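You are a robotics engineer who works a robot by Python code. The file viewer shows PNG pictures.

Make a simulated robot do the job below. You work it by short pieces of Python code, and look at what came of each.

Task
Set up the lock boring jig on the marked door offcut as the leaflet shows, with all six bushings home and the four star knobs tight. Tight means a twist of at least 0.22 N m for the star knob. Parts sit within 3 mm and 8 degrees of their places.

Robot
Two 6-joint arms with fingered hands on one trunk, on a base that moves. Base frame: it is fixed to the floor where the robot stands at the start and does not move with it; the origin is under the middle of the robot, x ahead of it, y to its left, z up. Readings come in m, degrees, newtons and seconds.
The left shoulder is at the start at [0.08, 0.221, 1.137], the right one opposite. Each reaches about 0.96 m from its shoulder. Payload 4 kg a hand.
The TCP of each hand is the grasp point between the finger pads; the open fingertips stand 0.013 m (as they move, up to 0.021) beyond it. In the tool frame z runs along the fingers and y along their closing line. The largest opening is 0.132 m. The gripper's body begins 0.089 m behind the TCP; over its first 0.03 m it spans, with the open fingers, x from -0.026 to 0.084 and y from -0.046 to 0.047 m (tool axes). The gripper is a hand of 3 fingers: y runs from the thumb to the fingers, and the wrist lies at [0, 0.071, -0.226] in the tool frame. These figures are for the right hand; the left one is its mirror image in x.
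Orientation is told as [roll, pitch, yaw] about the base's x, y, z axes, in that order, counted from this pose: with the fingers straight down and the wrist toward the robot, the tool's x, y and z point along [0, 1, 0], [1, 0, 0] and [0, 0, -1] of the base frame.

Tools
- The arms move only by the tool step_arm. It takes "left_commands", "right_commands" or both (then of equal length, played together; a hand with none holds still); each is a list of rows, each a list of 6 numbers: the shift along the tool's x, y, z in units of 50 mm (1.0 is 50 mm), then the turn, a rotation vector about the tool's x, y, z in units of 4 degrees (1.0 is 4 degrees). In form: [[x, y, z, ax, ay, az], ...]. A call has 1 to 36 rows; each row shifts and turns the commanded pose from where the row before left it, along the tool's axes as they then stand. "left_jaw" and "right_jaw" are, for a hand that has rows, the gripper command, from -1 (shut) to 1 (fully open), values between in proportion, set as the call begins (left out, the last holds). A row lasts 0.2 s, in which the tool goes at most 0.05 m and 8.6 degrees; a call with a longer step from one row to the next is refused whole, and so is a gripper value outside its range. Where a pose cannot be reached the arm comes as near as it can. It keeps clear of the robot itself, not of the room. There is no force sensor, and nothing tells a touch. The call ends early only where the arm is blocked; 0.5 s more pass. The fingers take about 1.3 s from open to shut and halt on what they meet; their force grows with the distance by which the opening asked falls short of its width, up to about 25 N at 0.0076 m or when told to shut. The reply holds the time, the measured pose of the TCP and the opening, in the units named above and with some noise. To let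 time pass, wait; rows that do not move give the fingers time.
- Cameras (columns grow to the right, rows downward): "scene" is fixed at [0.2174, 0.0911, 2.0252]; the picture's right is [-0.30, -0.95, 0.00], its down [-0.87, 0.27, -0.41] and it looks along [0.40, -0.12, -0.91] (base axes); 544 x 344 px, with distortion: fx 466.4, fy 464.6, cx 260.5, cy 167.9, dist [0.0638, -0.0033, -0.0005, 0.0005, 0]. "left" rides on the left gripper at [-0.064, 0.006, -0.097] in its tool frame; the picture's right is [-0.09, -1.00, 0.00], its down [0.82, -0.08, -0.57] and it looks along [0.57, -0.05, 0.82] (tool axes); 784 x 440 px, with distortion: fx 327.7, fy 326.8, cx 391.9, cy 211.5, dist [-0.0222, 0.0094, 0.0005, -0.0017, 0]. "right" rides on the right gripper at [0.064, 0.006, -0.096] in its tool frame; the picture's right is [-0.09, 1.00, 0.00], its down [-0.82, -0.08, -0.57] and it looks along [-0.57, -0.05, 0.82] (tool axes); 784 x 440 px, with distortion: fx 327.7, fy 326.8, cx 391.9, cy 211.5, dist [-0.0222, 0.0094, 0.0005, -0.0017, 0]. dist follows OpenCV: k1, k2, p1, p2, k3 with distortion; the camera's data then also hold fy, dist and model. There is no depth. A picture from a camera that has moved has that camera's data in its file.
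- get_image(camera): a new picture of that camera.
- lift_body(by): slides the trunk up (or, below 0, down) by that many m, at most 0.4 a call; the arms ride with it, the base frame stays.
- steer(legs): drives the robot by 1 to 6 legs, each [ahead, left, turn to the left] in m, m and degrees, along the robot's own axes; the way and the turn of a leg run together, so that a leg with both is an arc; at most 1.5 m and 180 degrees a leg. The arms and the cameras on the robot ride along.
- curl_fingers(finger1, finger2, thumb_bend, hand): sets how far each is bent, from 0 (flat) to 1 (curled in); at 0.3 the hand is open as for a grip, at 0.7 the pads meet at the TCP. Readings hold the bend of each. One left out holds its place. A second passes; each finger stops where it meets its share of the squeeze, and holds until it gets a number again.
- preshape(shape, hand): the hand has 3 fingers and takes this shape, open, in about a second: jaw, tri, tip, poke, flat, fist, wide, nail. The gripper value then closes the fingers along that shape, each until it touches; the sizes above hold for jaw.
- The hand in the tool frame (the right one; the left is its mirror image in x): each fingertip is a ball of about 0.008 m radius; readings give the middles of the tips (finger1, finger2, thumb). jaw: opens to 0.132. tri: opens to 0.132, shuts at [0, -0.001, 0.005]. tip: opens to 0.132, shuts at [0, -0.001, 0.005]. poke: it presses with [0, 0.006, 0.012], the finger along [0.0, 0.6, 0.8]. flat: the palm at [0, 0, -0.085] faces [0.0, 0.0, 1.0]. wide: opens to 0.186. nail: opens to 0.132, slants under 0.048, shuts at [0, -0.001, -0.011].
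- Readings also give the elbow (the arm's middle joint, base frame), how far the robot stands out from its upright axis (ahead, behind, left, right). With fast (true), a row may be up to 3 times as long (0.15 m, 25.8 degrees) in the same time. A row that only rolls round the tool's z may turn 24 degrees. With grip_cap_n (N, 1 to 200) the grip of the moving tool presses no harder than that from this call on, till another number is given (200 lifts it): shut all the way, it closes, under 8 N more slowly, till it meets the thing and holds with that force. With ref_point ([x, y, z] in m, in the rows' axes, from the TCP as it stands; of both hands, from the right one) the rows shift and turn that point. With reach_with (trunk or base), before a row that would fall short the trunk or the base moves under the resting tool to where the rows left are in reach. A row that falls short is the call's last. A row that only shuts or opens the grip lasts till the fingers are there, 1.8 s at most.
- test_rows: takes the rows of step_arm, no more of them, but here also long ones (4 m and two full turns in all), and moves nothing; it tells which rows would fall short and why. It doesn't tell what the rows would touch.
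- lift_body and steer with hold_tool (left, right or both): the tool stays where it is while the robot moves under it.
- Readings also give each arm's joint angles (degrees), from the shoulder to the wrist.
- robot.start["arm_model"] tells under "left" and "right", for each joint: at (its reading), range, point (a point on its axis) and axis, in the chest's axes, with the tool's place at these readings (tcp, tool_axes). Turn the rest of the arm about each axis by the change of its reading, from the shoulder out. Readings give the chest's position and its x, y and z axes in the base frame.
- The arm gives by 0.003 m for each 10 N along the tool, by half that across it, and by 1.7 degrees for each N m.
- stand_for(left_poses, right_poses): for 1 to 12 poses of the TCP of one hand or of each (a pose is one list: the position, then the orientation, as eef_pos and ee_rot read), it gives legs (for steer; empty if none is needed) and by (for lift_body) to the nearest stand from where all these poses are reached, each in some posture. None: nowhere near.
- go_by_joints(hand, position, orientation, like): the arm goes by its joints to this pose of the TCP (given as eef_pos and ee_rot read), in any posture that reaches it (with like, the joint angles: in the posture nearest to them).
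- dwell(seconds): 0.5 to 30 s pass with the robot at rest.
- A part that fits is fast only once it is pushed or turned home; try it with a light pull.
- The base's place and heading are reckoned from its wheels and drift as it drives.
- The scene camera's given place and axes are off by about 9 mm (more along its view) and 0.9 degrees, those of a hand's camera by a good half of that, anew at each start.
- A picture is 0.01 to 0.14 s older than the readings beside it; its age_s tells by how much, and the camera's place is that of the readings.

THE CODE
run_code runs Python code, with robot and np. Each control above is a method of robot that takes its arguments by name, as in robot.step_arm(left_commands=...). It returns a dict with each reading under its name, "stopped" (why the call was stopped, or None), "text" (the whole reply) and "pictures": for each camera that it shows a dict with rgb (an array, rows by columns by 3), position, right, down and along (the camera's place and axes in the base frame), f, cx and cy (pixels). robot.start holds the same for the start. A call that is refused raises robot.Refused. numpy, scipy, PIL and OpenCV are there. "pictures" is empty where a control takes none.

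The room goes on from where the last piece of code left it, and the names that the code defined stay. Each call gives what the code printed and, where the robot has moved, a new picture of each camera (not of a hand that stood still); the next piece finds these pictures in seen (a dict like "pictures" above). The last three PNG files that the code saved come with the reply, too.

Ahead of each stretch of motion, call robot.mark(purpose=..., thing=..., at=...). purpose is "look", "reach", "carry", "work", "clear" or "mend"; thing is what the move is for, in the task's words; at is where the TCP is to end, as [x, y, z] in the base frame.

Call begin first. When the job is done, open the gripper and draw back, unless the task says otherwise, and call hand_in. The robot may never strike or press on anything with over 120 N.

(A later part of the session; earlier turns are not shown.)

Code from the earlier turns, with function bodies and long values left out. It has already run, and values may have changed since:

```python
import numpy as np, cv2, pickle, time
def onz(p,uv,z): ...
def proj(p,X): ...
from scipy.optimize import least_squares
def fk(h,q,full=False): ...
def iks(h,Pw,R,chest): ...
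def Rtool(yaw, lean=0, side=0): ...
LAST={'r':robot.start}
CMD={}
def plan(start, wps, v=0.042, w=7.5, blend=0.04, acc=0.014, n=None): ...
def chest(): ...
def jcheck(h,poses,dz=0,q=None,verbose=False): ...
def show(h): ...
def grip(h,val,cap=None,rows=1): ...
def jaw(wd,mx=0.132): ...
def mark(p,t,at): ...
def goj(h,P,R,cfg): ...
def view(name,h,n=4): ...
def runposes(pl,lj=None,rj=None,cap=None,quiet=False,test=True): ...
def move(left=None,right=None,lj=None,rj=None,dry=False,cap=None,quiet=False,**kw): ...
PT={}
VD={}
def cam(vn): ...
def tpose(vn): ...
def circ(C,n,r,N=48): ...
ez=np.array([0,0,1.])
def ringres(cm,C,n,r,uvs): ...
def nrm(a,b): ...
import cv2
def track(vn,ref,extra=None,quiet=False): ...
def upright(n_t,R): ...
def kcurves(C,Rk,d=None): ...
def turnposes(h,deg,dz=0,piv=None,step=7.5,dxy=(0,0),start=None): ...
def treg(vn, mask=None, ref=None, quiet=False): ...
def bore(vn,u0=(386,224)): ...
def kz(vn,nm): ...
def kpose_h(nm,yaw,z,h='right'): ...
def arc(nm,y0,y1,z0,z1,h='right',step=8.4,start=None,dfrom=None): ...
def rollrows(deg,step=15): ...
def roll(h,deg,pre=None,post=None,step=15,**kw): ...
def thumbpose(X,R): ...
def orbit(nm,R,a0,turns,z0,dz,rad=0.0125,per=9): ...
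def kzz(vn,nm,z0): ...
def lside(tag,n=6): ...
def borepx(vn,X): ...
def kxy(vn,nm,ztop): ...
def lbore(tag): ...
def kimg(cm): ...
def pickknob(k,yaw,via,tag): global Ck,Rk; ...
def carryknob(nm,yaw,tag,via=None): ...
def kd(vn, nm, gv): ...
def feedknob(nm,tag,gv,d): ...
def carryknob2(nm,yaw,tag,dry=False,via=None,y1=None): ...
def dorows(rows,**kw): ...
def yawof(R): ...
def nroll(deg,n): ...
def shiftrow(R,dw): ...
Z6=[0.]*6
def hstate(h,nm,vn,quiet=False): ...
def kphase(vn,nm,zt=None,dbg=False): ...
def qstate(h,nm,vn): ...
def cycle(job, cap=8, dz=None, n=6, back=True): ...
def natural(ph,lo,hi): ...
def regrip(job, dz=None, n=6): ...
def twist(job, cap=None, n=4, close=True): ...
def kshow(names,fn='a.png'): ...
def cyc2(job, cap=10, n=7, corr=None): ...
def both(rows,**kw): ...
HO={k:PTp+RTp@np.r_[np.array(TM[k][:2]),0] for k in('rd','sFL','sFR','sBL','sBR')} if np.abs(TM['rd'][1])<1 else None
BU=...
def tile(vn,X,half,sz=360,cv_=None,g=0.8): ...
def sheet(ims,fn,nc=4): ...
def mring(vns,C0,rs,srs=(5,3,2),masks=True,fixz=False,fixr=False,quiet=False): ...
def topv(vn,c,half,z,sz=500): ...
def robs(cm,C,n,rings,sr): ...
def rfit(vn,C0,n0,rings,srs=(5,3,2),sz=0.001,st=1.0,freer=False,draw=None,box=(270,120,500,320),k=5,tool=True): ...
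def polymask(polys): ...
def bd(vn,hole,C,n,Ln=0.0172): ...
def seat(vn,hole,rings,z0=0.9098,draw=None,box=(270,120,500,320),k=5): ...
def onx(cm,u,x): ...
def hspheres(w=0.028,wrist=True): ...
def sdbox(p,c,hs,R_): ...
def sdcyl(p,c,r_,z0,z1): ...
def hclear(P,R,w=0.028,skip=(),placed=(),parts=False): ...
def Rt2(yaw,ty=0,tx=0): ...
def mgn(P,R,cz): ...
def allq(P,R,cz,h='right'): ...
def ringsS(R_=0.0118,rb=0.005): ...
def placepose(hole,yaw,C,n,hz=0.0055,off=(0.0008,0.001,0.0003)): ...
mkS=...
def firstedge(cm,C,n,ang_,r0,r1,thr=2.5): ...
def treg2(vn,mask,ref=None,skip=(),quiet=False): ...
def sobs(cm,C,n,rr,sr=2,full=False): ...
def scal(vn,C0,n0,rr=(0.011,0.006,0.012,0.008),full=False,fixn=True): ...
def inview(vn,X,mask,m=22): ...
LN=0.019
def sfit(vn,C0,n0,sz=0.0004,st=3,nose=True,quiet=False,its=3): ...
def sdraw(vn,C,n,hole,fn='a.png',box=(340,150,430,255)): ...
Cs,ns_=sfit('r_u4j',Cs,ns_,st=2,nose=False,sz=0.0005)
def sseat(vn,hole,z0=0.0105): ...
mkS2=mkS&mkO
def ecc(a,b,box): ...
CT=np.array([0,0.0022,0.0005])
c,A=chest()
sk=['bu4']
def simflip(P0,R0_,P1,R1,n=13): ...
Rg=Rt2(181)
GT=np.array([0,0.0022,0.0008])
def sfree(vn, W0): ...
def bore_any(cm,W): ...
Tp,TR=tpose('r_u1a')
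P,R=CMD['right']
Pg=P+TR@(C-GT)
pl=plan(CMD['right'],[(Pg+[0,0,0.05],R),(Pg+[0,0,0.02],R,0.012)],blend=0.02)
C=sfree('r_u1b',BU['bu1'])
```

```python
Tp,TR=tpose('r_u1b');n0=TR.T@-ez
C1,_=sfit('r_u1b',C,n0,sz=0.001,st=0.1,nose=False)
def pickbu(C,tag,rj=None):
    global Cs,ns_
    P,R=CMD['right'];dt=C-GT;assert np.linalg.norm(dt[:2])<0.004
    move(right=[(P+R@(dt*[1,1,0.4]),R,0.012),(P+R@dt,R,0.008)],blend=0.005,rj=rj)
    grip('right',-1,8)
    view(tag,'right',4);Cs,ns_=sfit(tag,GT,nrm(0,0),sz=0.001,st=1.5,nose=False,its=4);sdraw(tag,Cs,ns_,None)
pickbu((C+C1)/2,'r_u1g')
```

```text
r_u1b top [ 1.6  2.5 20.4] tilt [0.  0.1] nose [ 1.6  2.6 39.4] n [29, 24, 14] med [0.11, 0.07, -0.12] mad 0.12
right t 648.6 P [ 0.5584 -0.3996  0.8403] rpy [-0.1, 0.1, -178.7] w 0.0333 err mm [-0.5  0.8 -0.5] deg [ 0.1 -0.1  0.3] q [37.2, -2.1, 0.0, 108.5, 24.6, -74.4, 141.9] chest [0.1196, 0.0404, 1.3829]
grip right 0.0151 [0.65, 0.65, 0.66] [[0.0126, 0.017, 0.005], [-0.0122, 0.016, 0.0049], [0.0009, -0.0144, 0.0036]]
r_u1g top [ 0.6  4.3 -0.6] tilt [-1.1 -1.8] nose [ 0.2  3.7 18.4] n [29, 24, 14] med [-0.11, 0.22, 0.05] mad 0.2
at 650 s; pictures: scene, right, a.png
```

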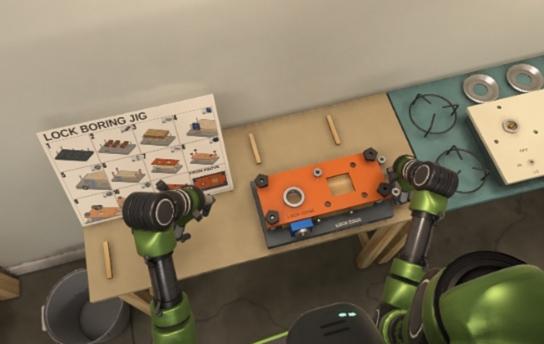

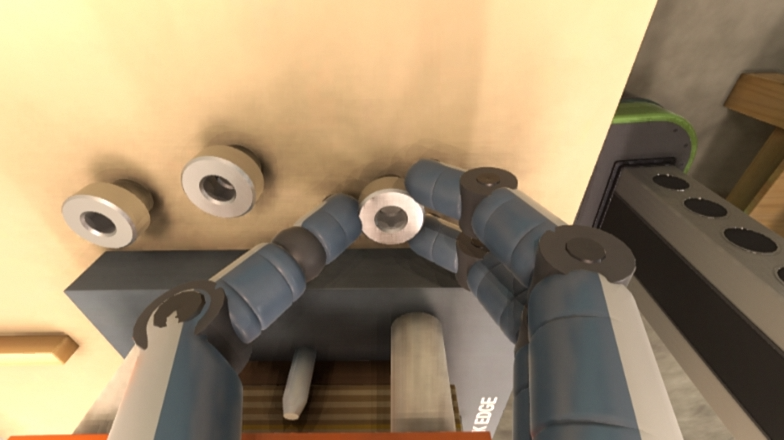

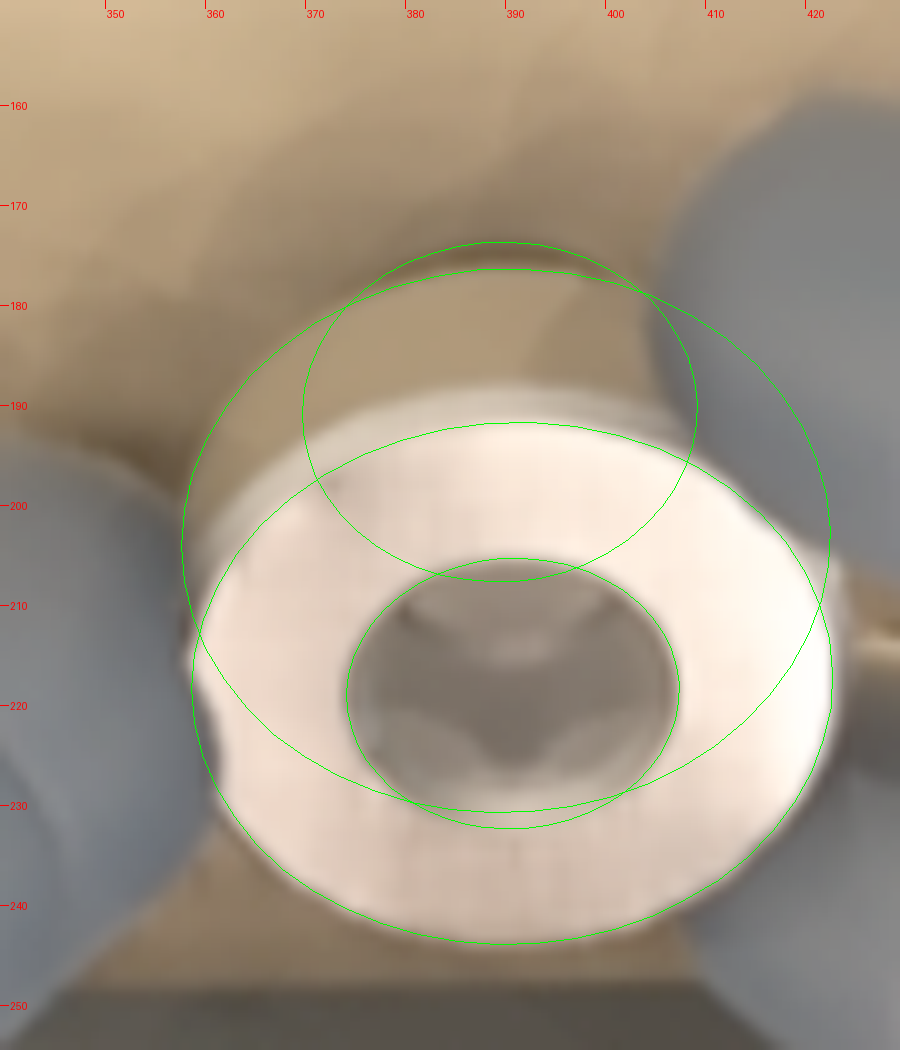

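```python
def placepose(hole,yaw,C,n,hz=0.0055,off=(0.0008,0.0006,0.0003)):
    Rq=Rtool(yaw);Rq=upright(n,Rq)@Rq;return HO[hole]+[0,0,hz]-Rq@(C+LN*n)-np.array(off),Rq
PLACED=['rd','sBL'];GONE=['bu4']
def noseclear(P,R):
    p=(P+R@(Cs+np.array([0,0,0.012])))[None];return min([sdcyl(p,PT['st'+k],0.0194,0.9,0.923)[0]-0.014 for k in('FL','FR','BL','BR')])*1000
def carrybu(b,hole,yaw,tag,n=None,dry=False):
    global Cs,ns_
    Pq,Rq=placepose(hole,yaw,Cs,ns_ if n is None else n);P,R=CMD['right'];u_=(P-Pq)*[1,1,0];u_/=np.linalg.norm(u_)
    top=P*[1,1,0]+[0,0,0.968]
    wp=[(P+[0,0,0.02],R,0.02),(top,R),(Pq+0.02*u_+[0,0,0.034],Rq),(Pq+[0,0,0.01],Rq,0.02),(Pq,Rq,0.008)]
    pl=plan(CMD['right'],wp,blend=0.022);m=jcheck('right',pl);cl=[(float(hclear(a,b_,0.016,skip=GONE+[b],placed=PLACED)[0]),round(float(noseclear(a,b_)))) for a,b_ in pl];print(m,len(pl),cl)
    assert m[0]>1 and min(min(x) for x in cl)>4
    if dry: return
    mark('carry','small bushing',Pq);move(right=wp,blend=0.022);GONE.append(b)
    view(tag,'right',4);Cs,ns_=sfit(tag,Cs,ns_,sz=0.0004,st=1.5,nose=False,its=4)
    treg2(tag,mkS,skip=PLACED+[hole]);d=bd(tag,hole,Cs,ns_,LN);sdraw(tag,Cs,ns_,hole);return d
d=carrybu('bu1','sFL',198,'r_u1h',n=nrm(-0.008,-0.012))
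```

```text
(np.float64(12.1), np.float64(6.3), array([  5.6,  -7. ,   0. , 128.3,  14.4, -84.5, 159.6])) 12 [(12.7, 58), (19.4, 40), (19.5, 25), (25.9, 28), (30.6, 20), (28.8, 16), (30.9, 28), (46.5, 61), (43.8, 93), (30.2, 108), (17.5, 116), (10.6, 116)]
right t 652.8 P [ 0.5633 -0.1904  0.9262] rpy [0.3, -0.8, -162.3] w 0.0144 err mm [-1.1  1.6  1.2] deg [ 0.1  0.2 -0.3] q [5.5, -7.2, 0.0, 128.9, 14.3, -84.9, 160.1] chest [0.1198, 0.0389, 1.3824]
r_u1h top [ 0.7  4.2 -0.7] tilt [-0.7 -1.8] nose [ 0.5  3.6 18.3] n [29, 24, 14] med [0.04, -0.08, 0.0] mad 0.11
fitT shift [-0.4  2.3  0.1] [0.34 0.19 0.07] n [56] mad 0.12
   vs cmd [1.7 1.3 1.7] [ 0.18  0.54 -0.25]
   hole-nose [-1.1 -0.9 -7. ] tilt [0.4 0.8] vs cmd [1.7 1.3 1.7]
at 653 s; pictures: scene, right, a.png
```

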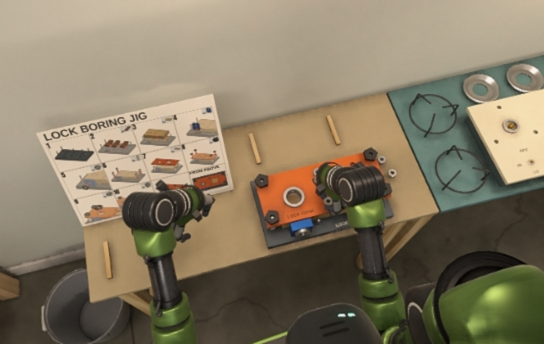

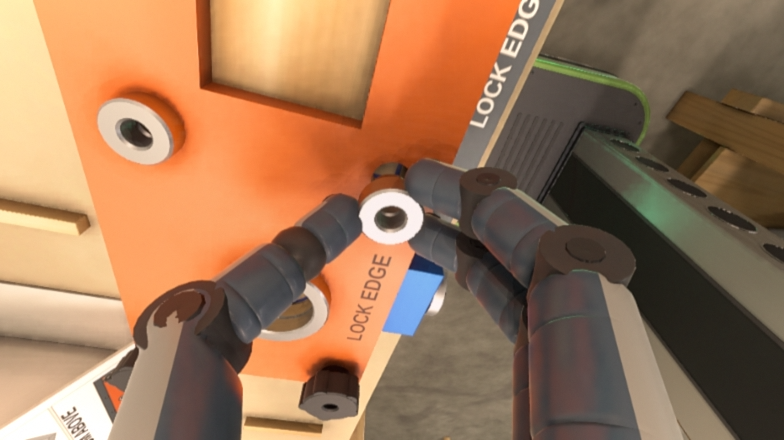

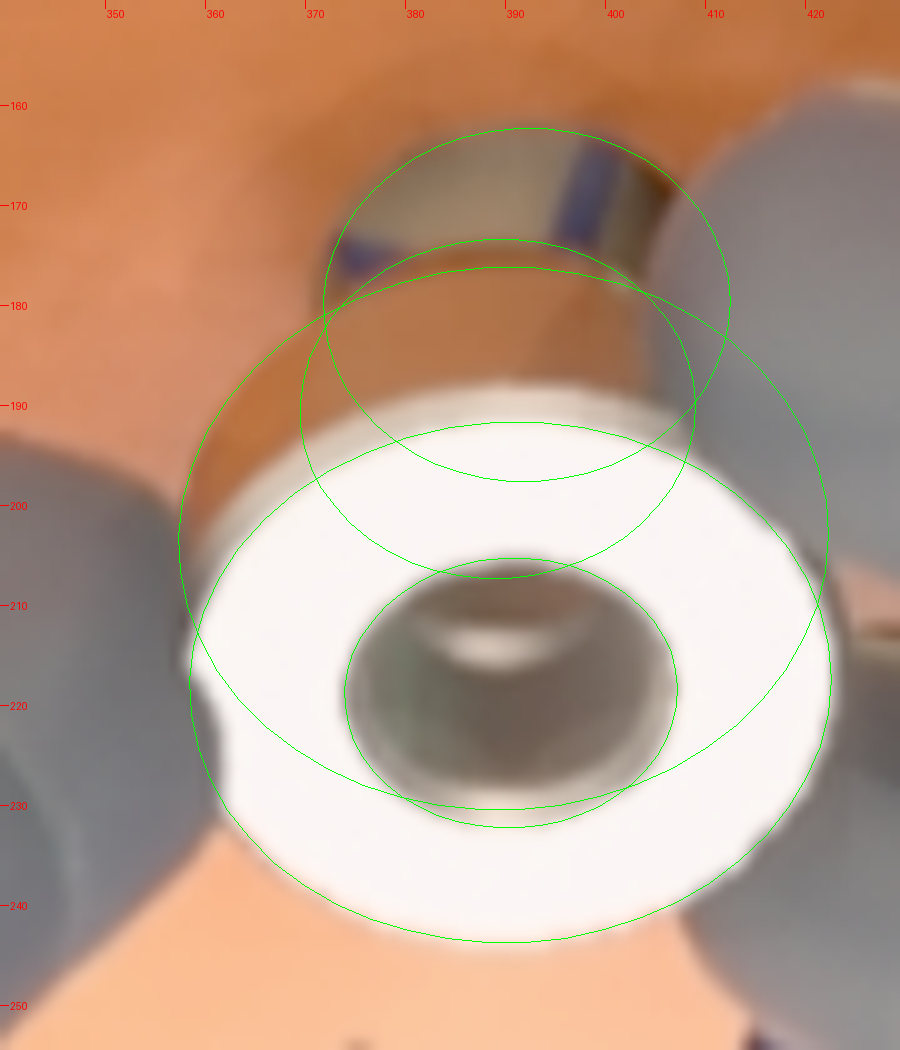

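```python
def feedbu(hole,tag,d,depth=0.005):
    global Cs,ns_
    P,R=CMD['right']
    runposes({'right':[(P+d*[.85,.85,0]+[0,0,(d[2]+0.0022)*a],R) for a in(0.3,0.75,1)]},quiet=True)
    view(tag+'i','right',4);VD[tag+'i']=VD[tag+'h'].copy();track(tag+'i',tag+'h')
    Cs,ns_=sfit(tag+'i',Cs,ns_,st=0.1,nose=False,sz=0.0001);d=bd(tag+'i',hole,Cs,ns_,LN)
    assert np.linalg.norm(d[:2])<0.0018 and d[2]<-0.0008
    P,R=CMD['right'];T_=-d[2];dd=d*[.8,.8,0]
    runposes({'right':[(P+dd+[0,0,-z],R) for z in(0.2*T_,0.7*T_,T_+0.0008,T_+0.002,T_+0.0032)]},quiet=True)
    view(tag+'j','right',4);VD[tag+'j']=VD[tag+'i'].copy();track(tag+'j',tag+'i')
    C_,n_=sfit(tag+'j',Cs,ns_,st=2,nose=False,sz=0.0005);d=bd(tag+'j',hole,C_,n_,LN);sdraw(tag+'j',C_,n_,hole);show('right');print(LAST['r']['right_fingertips']);return d
ns_=nrm(-0.012,-0.02);d=bd('r_u1h','sFL',Cs,ns_,LN)
d=feedbu('sFL','r_u1',d)
```

```text
hole-nose [-0.9 -0.8 -7. ] tilt [-0.2  0.5] vs cmd [1.7 1.3 1.7]
track r_u1i 93 mad px 0.23 moved [-0.6 -0.7 -5.9] cmd [-0.8 -0.7 -4.8] rot [0.03 0.06 0.03]
r_u1i top [ 0.7  4.2 -0.7] tilt [-0.7 -1.2] nose [ 0.5  3.8 18.3] n [29, 24, 14] med [0.11, -0.14, 0.14] mad 0.16
   hole-nose [-0.3 -0.1 -1.2] tilt [-0.2  0.6] vs cmd [1.8 1.3 0.7]
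track r_u1j 94 mad px 0.24 moved [-0.5 -0.5 -4.3] cmd [-0.2 -0.1 -4.4] rot [-0.25 -0.02  0.02]
r_u1j top [ 0.5  4.  -0.6] tilt [-0.4 -0.5] nose [ 0.3  3.9 18.3] n [29, 24, 14] med [0.08, -0.17, -0.09] mad 0.15
   hole-nose [0.3 0.4 3.2] tilt [-0.7 -0.2] vs cmd [1.5 0.8 0.7]
right t 655.2 P [ 0.563  -0.193   0.9151] rpy [0.3, -0.6, -162.4] w 0.0149 err mm [-0.4 -0.2 -0.7] deg [ 0.2 -0.  -0.4] q [5.9, -8.0, 0.0, 127.9, 14.6, -83.1, 159.3] chest [0.1199, 0.0389, 1.3824]
[[0.0126, 0.017, 0.005], [-0.0122, 0.016, 0.0049], [0.0009, -0.0144, 0.0036]]
at 655 s; pictures: scene, right, a.png
```

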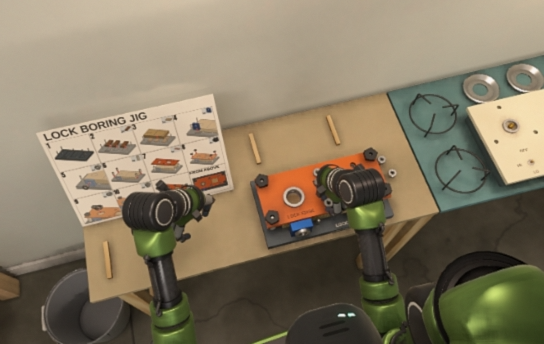

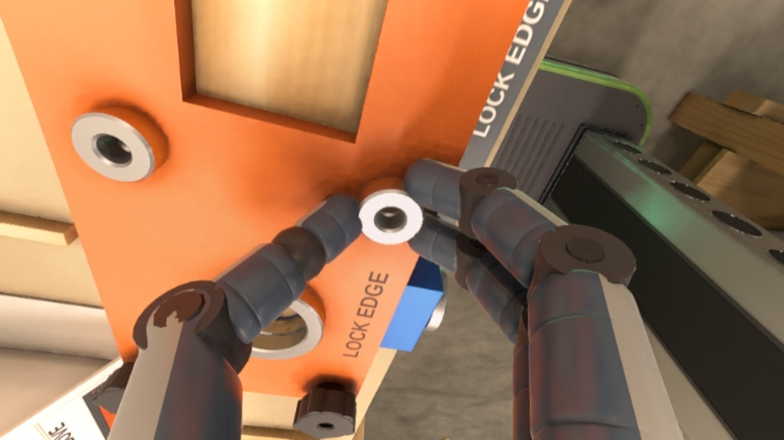

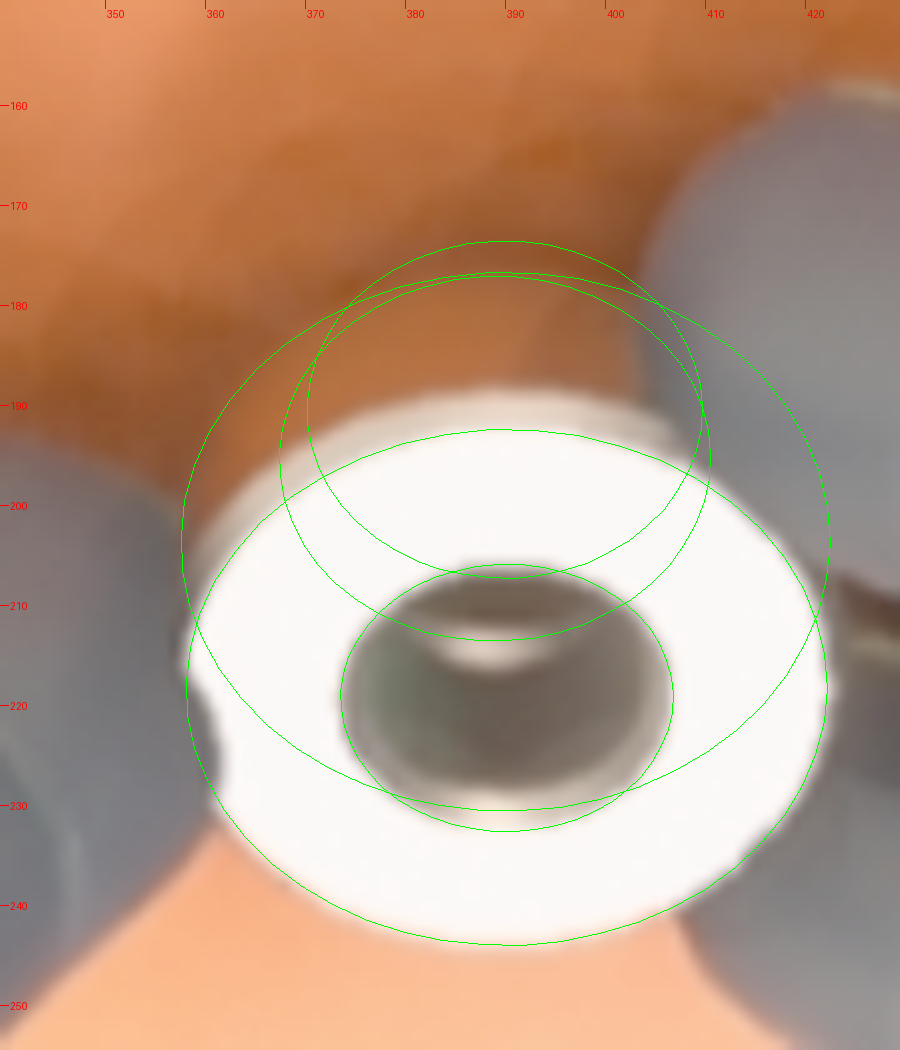

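```python
def homebu(hole,tag):
    dorows({'right':[Z6,Z6]},right_jaw=jaw(0.032))
    view(tag+'k','right',4);treg2(tag+'k',mkS2,ref=tag+'j',skip=PLACED+[hole],quiet=True);Y=sseat(tag+'k',hole)
    assert Y[2]-0.9015<0.012
    P,R=CMD['right'];Tp,TR=tpose(tag+'k');e=Tp-P;Rp=Rtool(yawof(R))
    Pc=HO[hole]+[0,0,0.010+0.0125]-Rp@np.array([0,0.0037,0])-e
    mark('work','small bushing',Pc)
    move(right=[(Pc+[0,0,0.007],Rp,0.012)],quiet=True)
    runposes({'right':[(Pc+[0,0,z],Rp) for z in(0.007,0.004,0.001,-0.002,-0.0055)]},rj=jaw(0.003),cap=25)
    view(tag+'p','right',2);PLACED.append(hole)
homebu('sFL','r_u1')
for order in(('bu2','bu3'),('bu3','bu2')):
    b=order[0];print(b,[(yw,hclear(BU[b]-Rt2(yw)@CT,Rt2(yw),0.032,skip=GONE+[b]),float(allq(BU[b],Rt2(yw),c[2])[1][0])) for yw in(162,166,170,174,178,184,192,200,210,220)])
```

```text
r_u1k sFL on axis: height 10.5 side -0.3 mad 0.27
right t 660.6 P [ 0.5637 -0.1924  0.9238] rpy [0.3, 0.2, -161.8] w 0.004 err mm [0.5 0.2 6.4] deg [-0.2 -0.3  0.2] q [6.3, -7.9, 0.0, 128.8, 15.4, -83.5, 158.9] chest [0.1169, 0.0406, 1.3833]
bu2 [(162, (np.float64(8.4), 'bu3'), 6.0), (166, (np.float64(6.6), 'bu3'), 10.8), (170, (np.float64(5.0), 'bu3'), 15.5), (174, (np.float64(3.5), 'bu3'), 20.1), (178, (np.float64(2.3), 'bu3'), 24.6), (184, (np.float64(1.0), 'bu3'), 31.1), (192, (np.float64(0.3), 'bu3'), 38.1), (200, (np.float64(0.9), 'bu3'), 34.0), (210, (np.float64(3.5), 'bu3'), 28.4), (220, (np.float64(5.4), 'tmpl'), 22.6)]
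bu3 [(162, (np.float64(1.0), 'bu2'), 1.5), (166, (np.float64(0.6), 'bu2'), 6.5), (170, (np.float64(0.5), 'bu2'), 11.3), (174, (np.float64(0.7), 'bu2'), 16.1), (178, (np.float64(1.2), 'bu2'), 20.7), (184, (np.float64(2.6), 'bu2'), 27.4), (192, (np.float64(5.3), 'bu2'), 35.9), (200, (np.float64(2.6), 'bu2'), 37.7), (210, (np.float64(0.7), 'bu2'), 32.4), (220, (np.float64(-0.9), 'plate'), 26.9)]
at 661 s; pictures: scene, right
```

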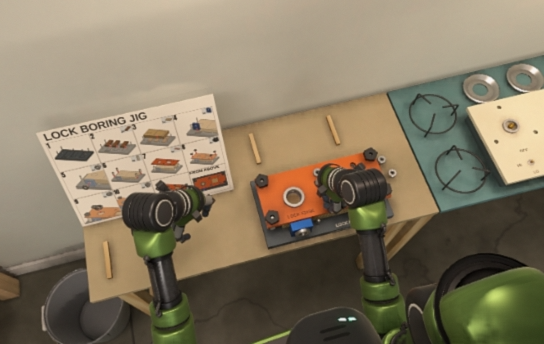

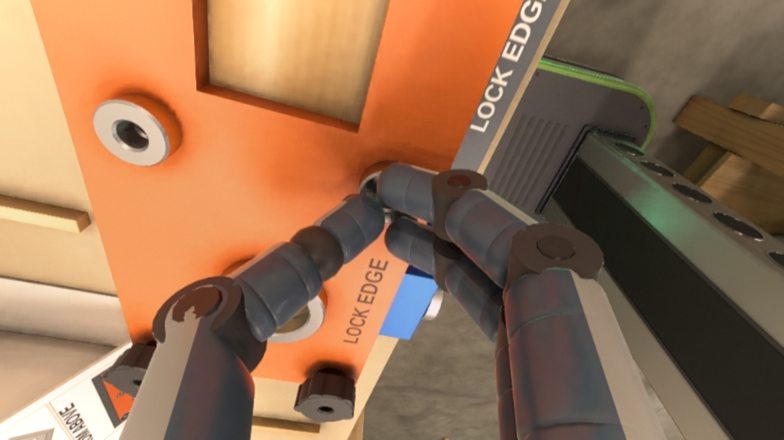

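```python
def reachbu(b,yaw,tag,off=(0.001,0.0006,0.0)):
    P,R=CMD['right'];Rg=Rt2(yaw);Pg=BU[b]-Rg@GT-np.array(off)
    mark('clear','small bushing',P+[0,0,0.022]);move(right=[(P+[0,0,0.022],R)],quiet=True)
    P,R=CMD['right'];wp=[(P+[0,0,0.018],R),(Pg*[1,1,0]+[0,0,0.968],Rg),(Pg+[0,0,0.05],Rg),(Pg+[0,0,0.02],Rg,0.012)]
    pl=plan(CMD['right'],wp,blend=0.022);m=jcheck('right',pl);cl=[float(hclear(a,b_,0.032,skip=GONE+[b],placed=PLACED)[0]) for a,b_ in pl];print(m,len(pl),cl)
    assert m[0]>1 and min(cl)>5
    mark('reach','small bushing',Pg);move(right=wp,blend=0.022,rj=jaw(0.032))
    view(tag,'right',3);C=sfree(tag,BU[b]);Tp,TR=tpose(tag);C1,_=sfit(tag,C,TR.T@-ez,sz=0.001,st=0.1,nose=False);sdraw(tag,C1,TR.T@-ez,None,box=(340,130,430,230));return C,C1
P,R=CMD['right'];Rg=Rt2(167);Pg=BU['bu2']-Rg@GT
print(jcheck('right',plan((P+[0,0,0.022],R),[(P+[0,0,0.04],R),(Pg*[1,1,0]+[0,0,0.968],Rg),(Pg+[0,0,0.05],Rg),(Pg,Rg)],blend=0.022)))
C,C1=reachbu('bu2',167,'r_u2b')
```

```text
(np.float64(8.1), np.float64(6.2), array([ 31.8,   5.4,   0. ,  99.5,  12.9, -67.1, 160.2]))
(np.float64(7.9), np.float64(5.5), array([ 31.9,   5.6,   0. , 103. ,  12.7, -70.6, 161. ])) 12 [27.6, 35.4, 45.3, 35.6, 27.6, 30.7, 45.6, 38.9, 27.0, 22.5, 20.6, 16.1]
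right t 665.2 P [ 0.6131 -0.4178  0.8607] rpy [-0.2, 0.1, 167.0] w 0.0305 err mm [-0.8 -2.1  0.2] deg [ 0.2 -0.1  0. ] q [32.4, 5.4, 0.0, 103.3, 13.3, -70.7, 160.5] chest [0.1205, 0.0394, 1.383]
r_u2b world [ 0.6117 -0.4152  0.8397] tool [-1.1  3.1 21.2] mad 0.31
r_u2b top [-0.3  3.2 19.9] tilt [0.2 0.1] nose [-0.3  3.2 38.9] n [29, 24, 14] med [0.09, 0.09, -0.08] mad 0.12
at 665 s; pictures: scene, right, a.png
```

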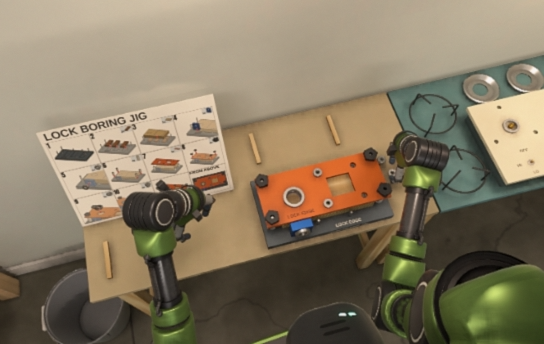

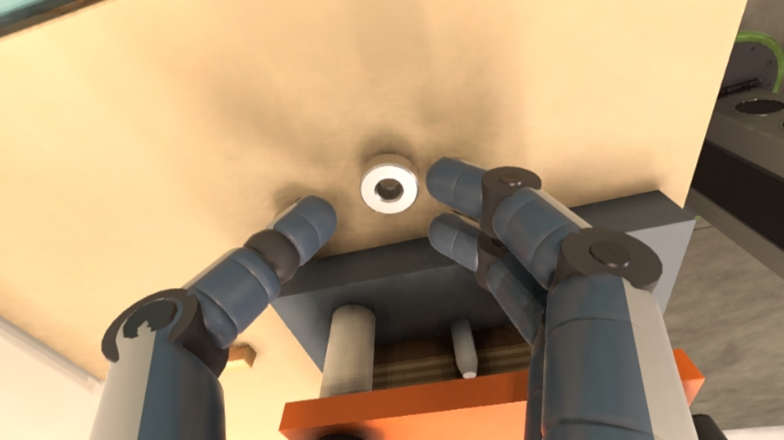

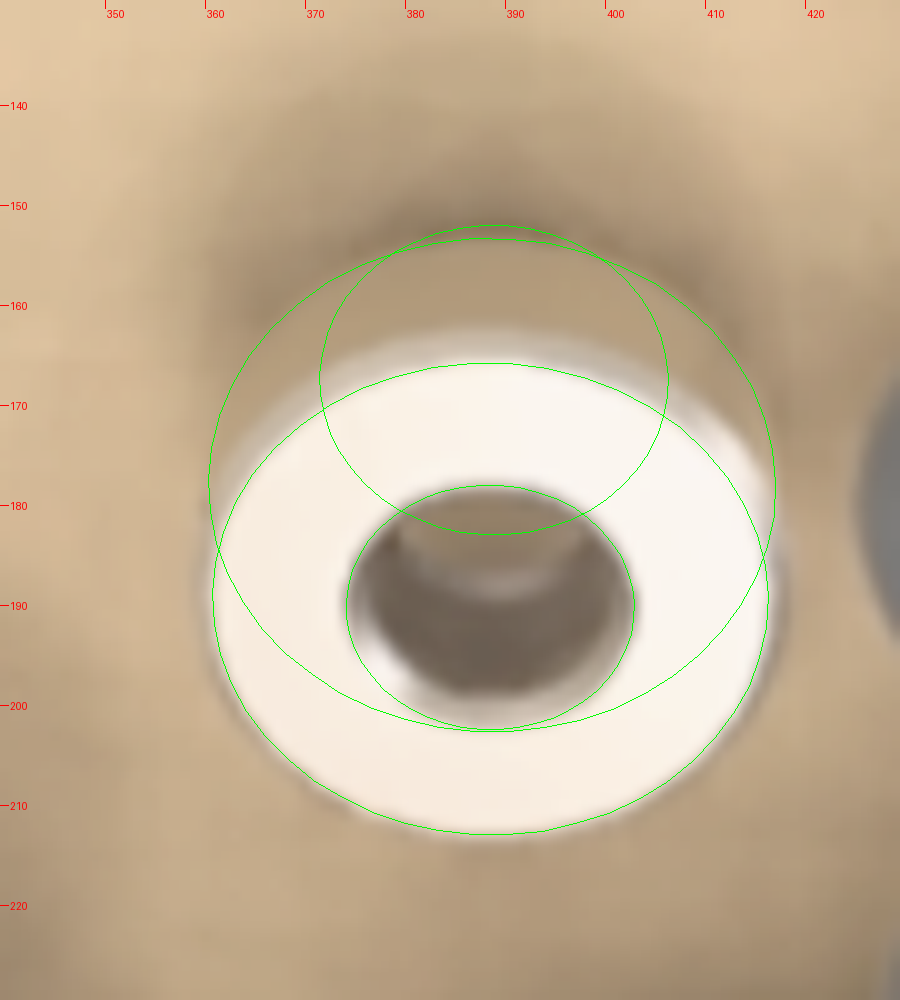

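```python
pickbu(0.3*C+0.7*C1,'r_u2g')
assert abs(Cs[2])<0.003 and np.linalg.norm(ns_[:2])<0.08
d=carrybu('bu2','sFR',182,'r_u2h',n=nrm(*(ns_[:2]*0.6)))
```

```text
right t 666.1 P [ 0.6149 -0.4157  0.8403] rpy [-0.2, 0.1, 167.0] w 0.0305 err mm [ 1.9 -0.7 -0.7] deg [ 0.2 -0.1  0. ] q [32.2, 4.6, 0.0, 101.0, 13.5, -67.7, 159.8] chest [0.1206, 0.0394, 1.383]
grip right 0.0159 [0.64, 0.66, 0.65] [[0.0115, 0.0164, 0.0046], [-0.0116, 0.0153, 0.0048], [-0.0003, -0.0167, 0.0035]]
r_u2g top [ 1.4  3.8 -0.6] tilt [-0.8 -1.2] nose [ 1.1  3.4 18.4] n [29, 24, 14] med [0.02, 0.04, 0.03] mad 0.09
(np.float64(7.9), np.float64(6.5), array([ 20.6,  -5.6,   0. , 126.9,  13.7, -84.4, 160.4])) 10 [(16.5, 71), (21.7, 57), (29.0, 46), (49.5, 48), (38.2, 40), (26.4, 16), (23.0, 12), (12.6, 11), (11.5, 16), (10.7, 16)]
right t 669.8 P [ 0.5585 -0.2925  0.9247] rpy [0.4, -0.7, -178.0] w 0.0157 err mm [-0.1 -0.3 -0.4] deg [ 0.1 -0.   0. ] q [20.8, -5.7, 0.0, 127.3, 14.0, -84.6, 160.3] chest [0.1203, 0.0397, 1.383]
r_u2h top [ 1.4  3.8 -0.7] tilt [-0.3 -1.1] nose [ 1.3  3.5 18.2] n [29, 24, 14] med [0.04, -0.03, 0.07] mad 0.1
fitT shift [1.3 0.8 0.6] [-0.   -0.09  0.07] n [67] mad 0.13
   vs cmd [1.4 0.9 0.5] [-0.01  0.02 -0.01]
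   hole-nose [-0.6 -0.2 -5.9] tilt [ 0.4 -0.2] vs cmd [1.4 0.9 0.5]
at 670 s; pictures: scene, right, a.png
```

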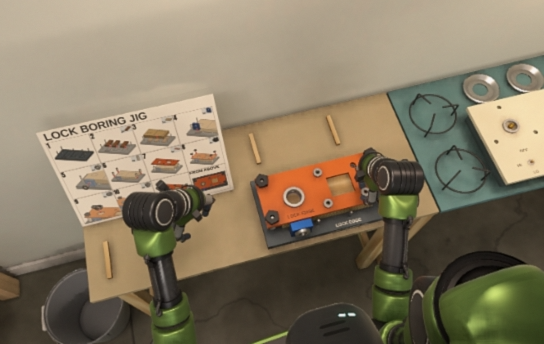

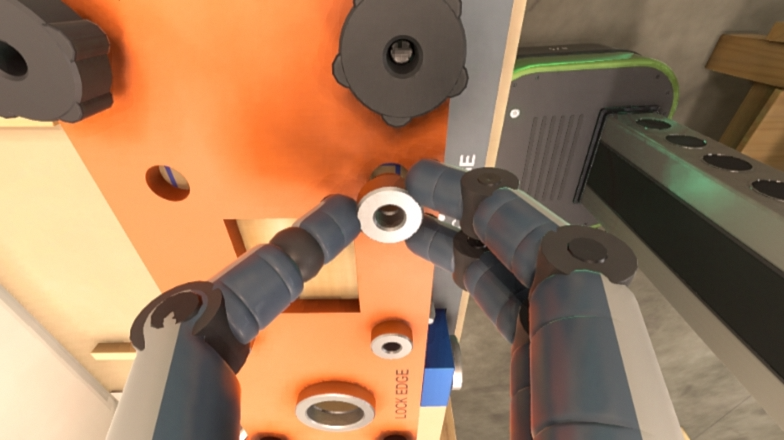

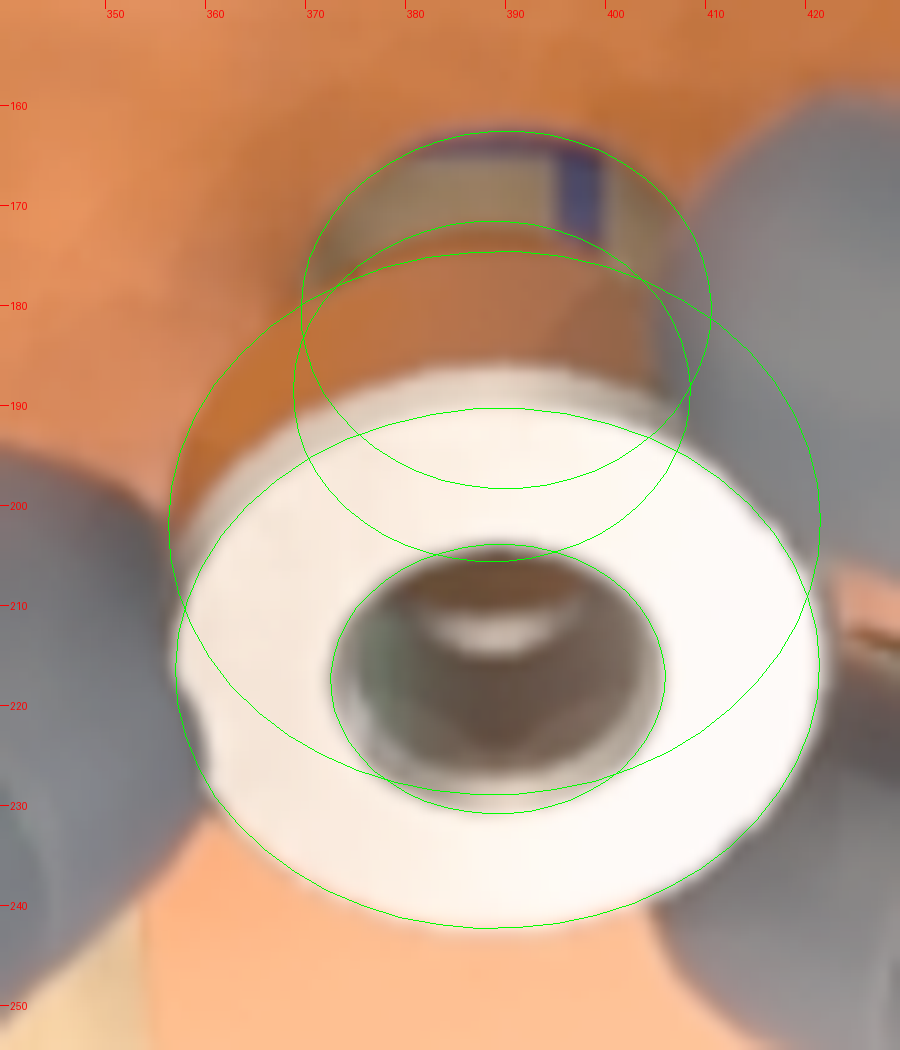

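```python
d=feedbu('sFR','r_u2',d+[0.0001,-0.0002,0])
```

```text
track r_u2i 89 mad px 0.21 moved [-0.2 -1.3 -3.4] cmd [-0.4 -0.4 -3.7] rot [ 0.14 -0.12 -0.01]
r_u2i top [ 1.4  3.8 -0.8] tilt [-0.3 -1.1] nose [ 1.3  3.5 18.2] n [29, 24, 14] med [0.07, -0.04, 0.1] mad 0.11
   hole-nose [-0.4  1.  -2.5] tilt [ 0.5 -0. ] vs cmd [ 1.6 -0.   0.8]
track r_u2j 92 mad px 0.34 moved [-0.5  0.5 -6.6] cmd [-0.3  0.8 -5.7] rot [ 0.09 -0.12  0.02]
r_u2j top [ 1.1  3.8 -0.5] tilt [-0.8 -0.8] nose [ 0.9  3.5 18.5] n [29, 24, 14] med [0.03, -0.01, -0.19] mad 0.12
   hole-nose [0.1 0.1 4.4] tilt [0.3 0.6] vs cmd [ 1.4 -0.4 -0.1]
right t 671.9 P [ 0.5572 -0.2911  0.9156] rpy [0.4, -0.7, -178.0] w 0.0157 err mm [-0.6  0.7 -0. ] deg [ 0.1 -0.   0. ] q [20.9, -6.3, 0.0, 126.3, 14.1, -83.0, 159.8] chest [0.1202, 0.0398, 1.383]
[[0.0115, 0.0164, 0.0046], [-0.0116, 0.0153, 0.0048], [0.0001, -0.0148, 0.0037]]
at 672 s; pictures: scene, right, a.png
```

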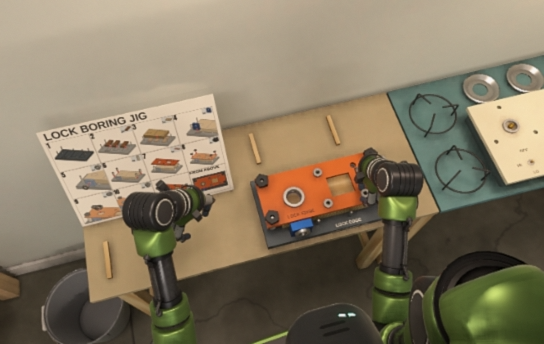

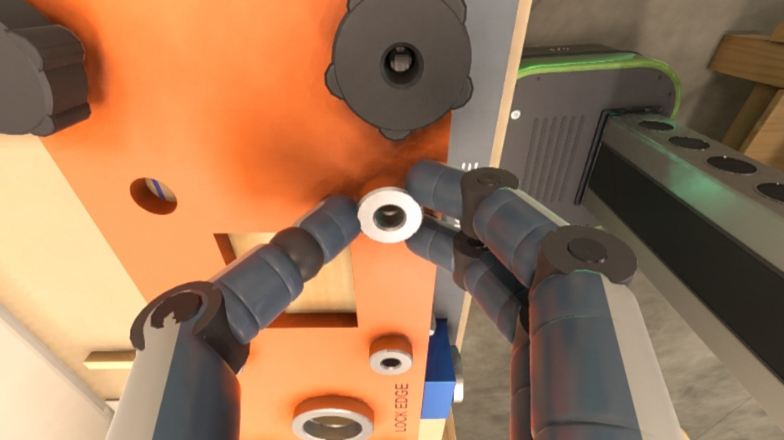

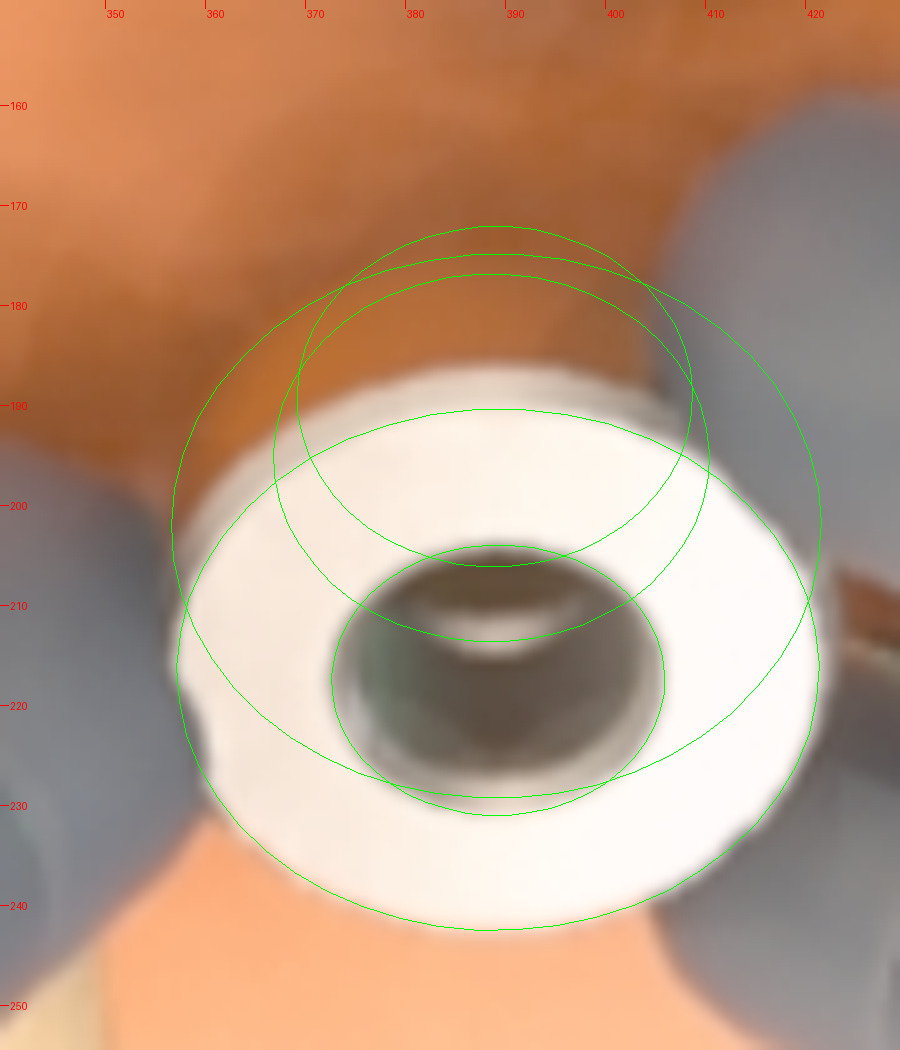

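```python
homebu('sFR','r_u2')
C,C1=reachbu('bu3',183,'r_u3b')
```

```text
r_u2k sFR on axis: height 10.3 side -0.4 mad 0.13
right t 676.7 P [ 0.5576 -0.2932  0.9238] rpy [0.3, -0.1, -178.0] w 0.004 err mm [ 0.  -0.2  6. ] deg [-0.3  0.1  0. ] q [21.4, -5.9, 0.0, 127.0, 14.7, -83.7, 159.8] chest [0.1179, 0.0412, 1.3828]
(np.float64(10.6), np.float64(6.9), array([ 29.7,  12.1,   0. ,  94.7,  21.3, -72.8, 147.2])) 10 [22.2, 23.3, 25.5, 29.1, 36.8, 22.0, 21.1, 19.8, 19.0, 15.2]
right t 680.3 P [ 0.6625 -0.4055  0.8617] rpy [0.0, 0.2, -177.0] w 0.0307 err mm [ 0.2 -0.7  1.2] deg [ 0.  -0.2  0. ] q [30.1, 12.0, 0.0, 95.2, 21.6, -73.0, 146.9] chest [0.1206, 0.0383, 1.382]
r_u3b world [ 0.6593 -0.4042  0.8397] tool [-1.   3.3 22.4] mad 0.37
r_u3b top [-0.2  3.4 21. ] tilt [0.  0.2] nose [-0.2  3.4 40. ] n [29, 24, 14] med [0.14, 0.03, -0.37] mad 0.13
at 680 s; pictures: scene, right, a.png
```

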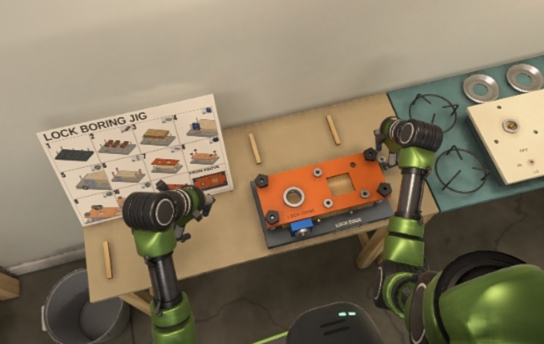

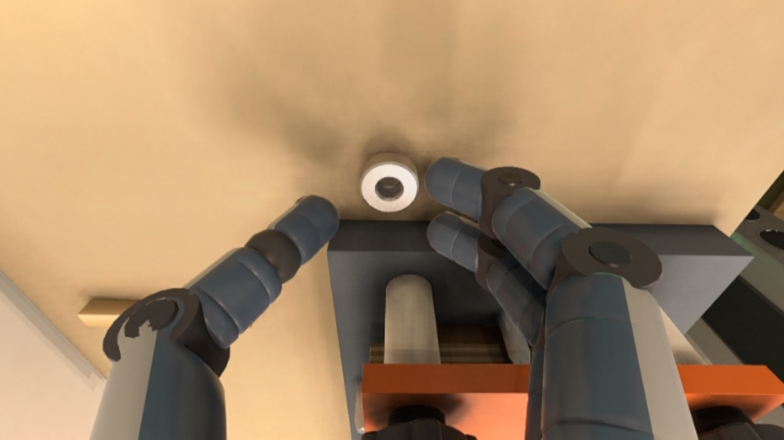

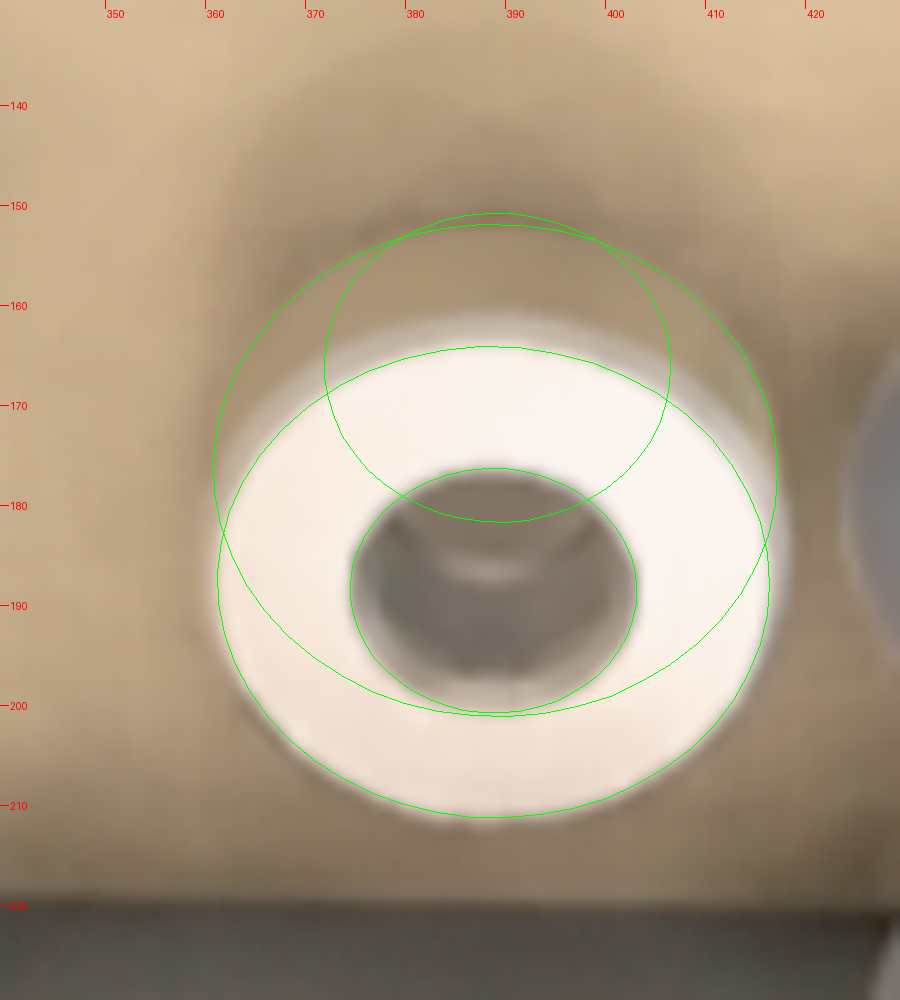

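```python
pickbu(0.2*C+0.8*C1,'r_u3g')
assert abs(Cs[2])<0.003 and np.linalg.norm(ns_[:2])<0.08
d=carrybu('bu3','sBR',186,'r_u3h',n=nrm(*(ns_[:2]*0.6)))
```

```text
right t 681.3 P [ 0.6619 -0.4046  0.8405] rpy [0.0, 0.2, -176.9] w 0.0307 err mm [ 0.8 -0.1  0.5] deg [ 0.  -0.2  0.1] q [30.1, 11.3, 0.0, 92.6, 22.0, -70.0, 145.6] chest [0.1207, 0.0383, 1.382]
grip right 0.0145 [0.65, 0.65, 0.66] [[0.0117, 0.0168, 0.0063], [-0.0117, 0.0159, 0.0055], [0.0005, -0.0147, 0.0035]]
r_u3g top [ 0.4  4.4 -0.3] tilt [-1.3 -2.1] nose [-0.   3.7 18.7] n [29, 24, 14] med [0.02, 0.03, 0.05] mad 0.11
(np.float64(12.2), np.float64(6.1), array([ 17. ,   7.7,   0. , 112.1,  13.6, -83.4, 159.5])) 9 [(11.5, 57), (18.6, 37), (17.8, 23), (29.1, 27), (28.2, 15), (24.5, 11), (15.4, 11), (14.8, 17), (11.0, 17)]
right t 685.1 P [ 0.6494 -0.2984  0.9271] rpy [0.8, -1.6, -174.2] w 0.0146 err mm [ 0.3 -0.4  1.8] deg [-0.   0.3 -0.2] q [17.2, 7.7, 0.0, 112.5, 13.5, -83.9, 159.7] chest [0.1206, 0.0386, 1.382]
r_u3h top [ 0.4  4.3 -0.4] tilt [-0.2 -2. ] nose [ 0.3  3.6 18.6] n [29, 24, 14] med [0.02, -0.03, 0.06] mad 0.12
fitT shift [ 1.2  0.7 -0.1] [-0.38 -0.22  0.1 ] n [46] mad 0.26
   vs cmd [0.9 1.3 2.1] [-0.27 -0.1  -0.16]
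   hole-nose [-0.6 -0.5 -7.4] tilt [ 0.9 -0.7] vs cmd [0.9 1.3 2.1]
at 685 s; pictures: scene, right, a.png
```

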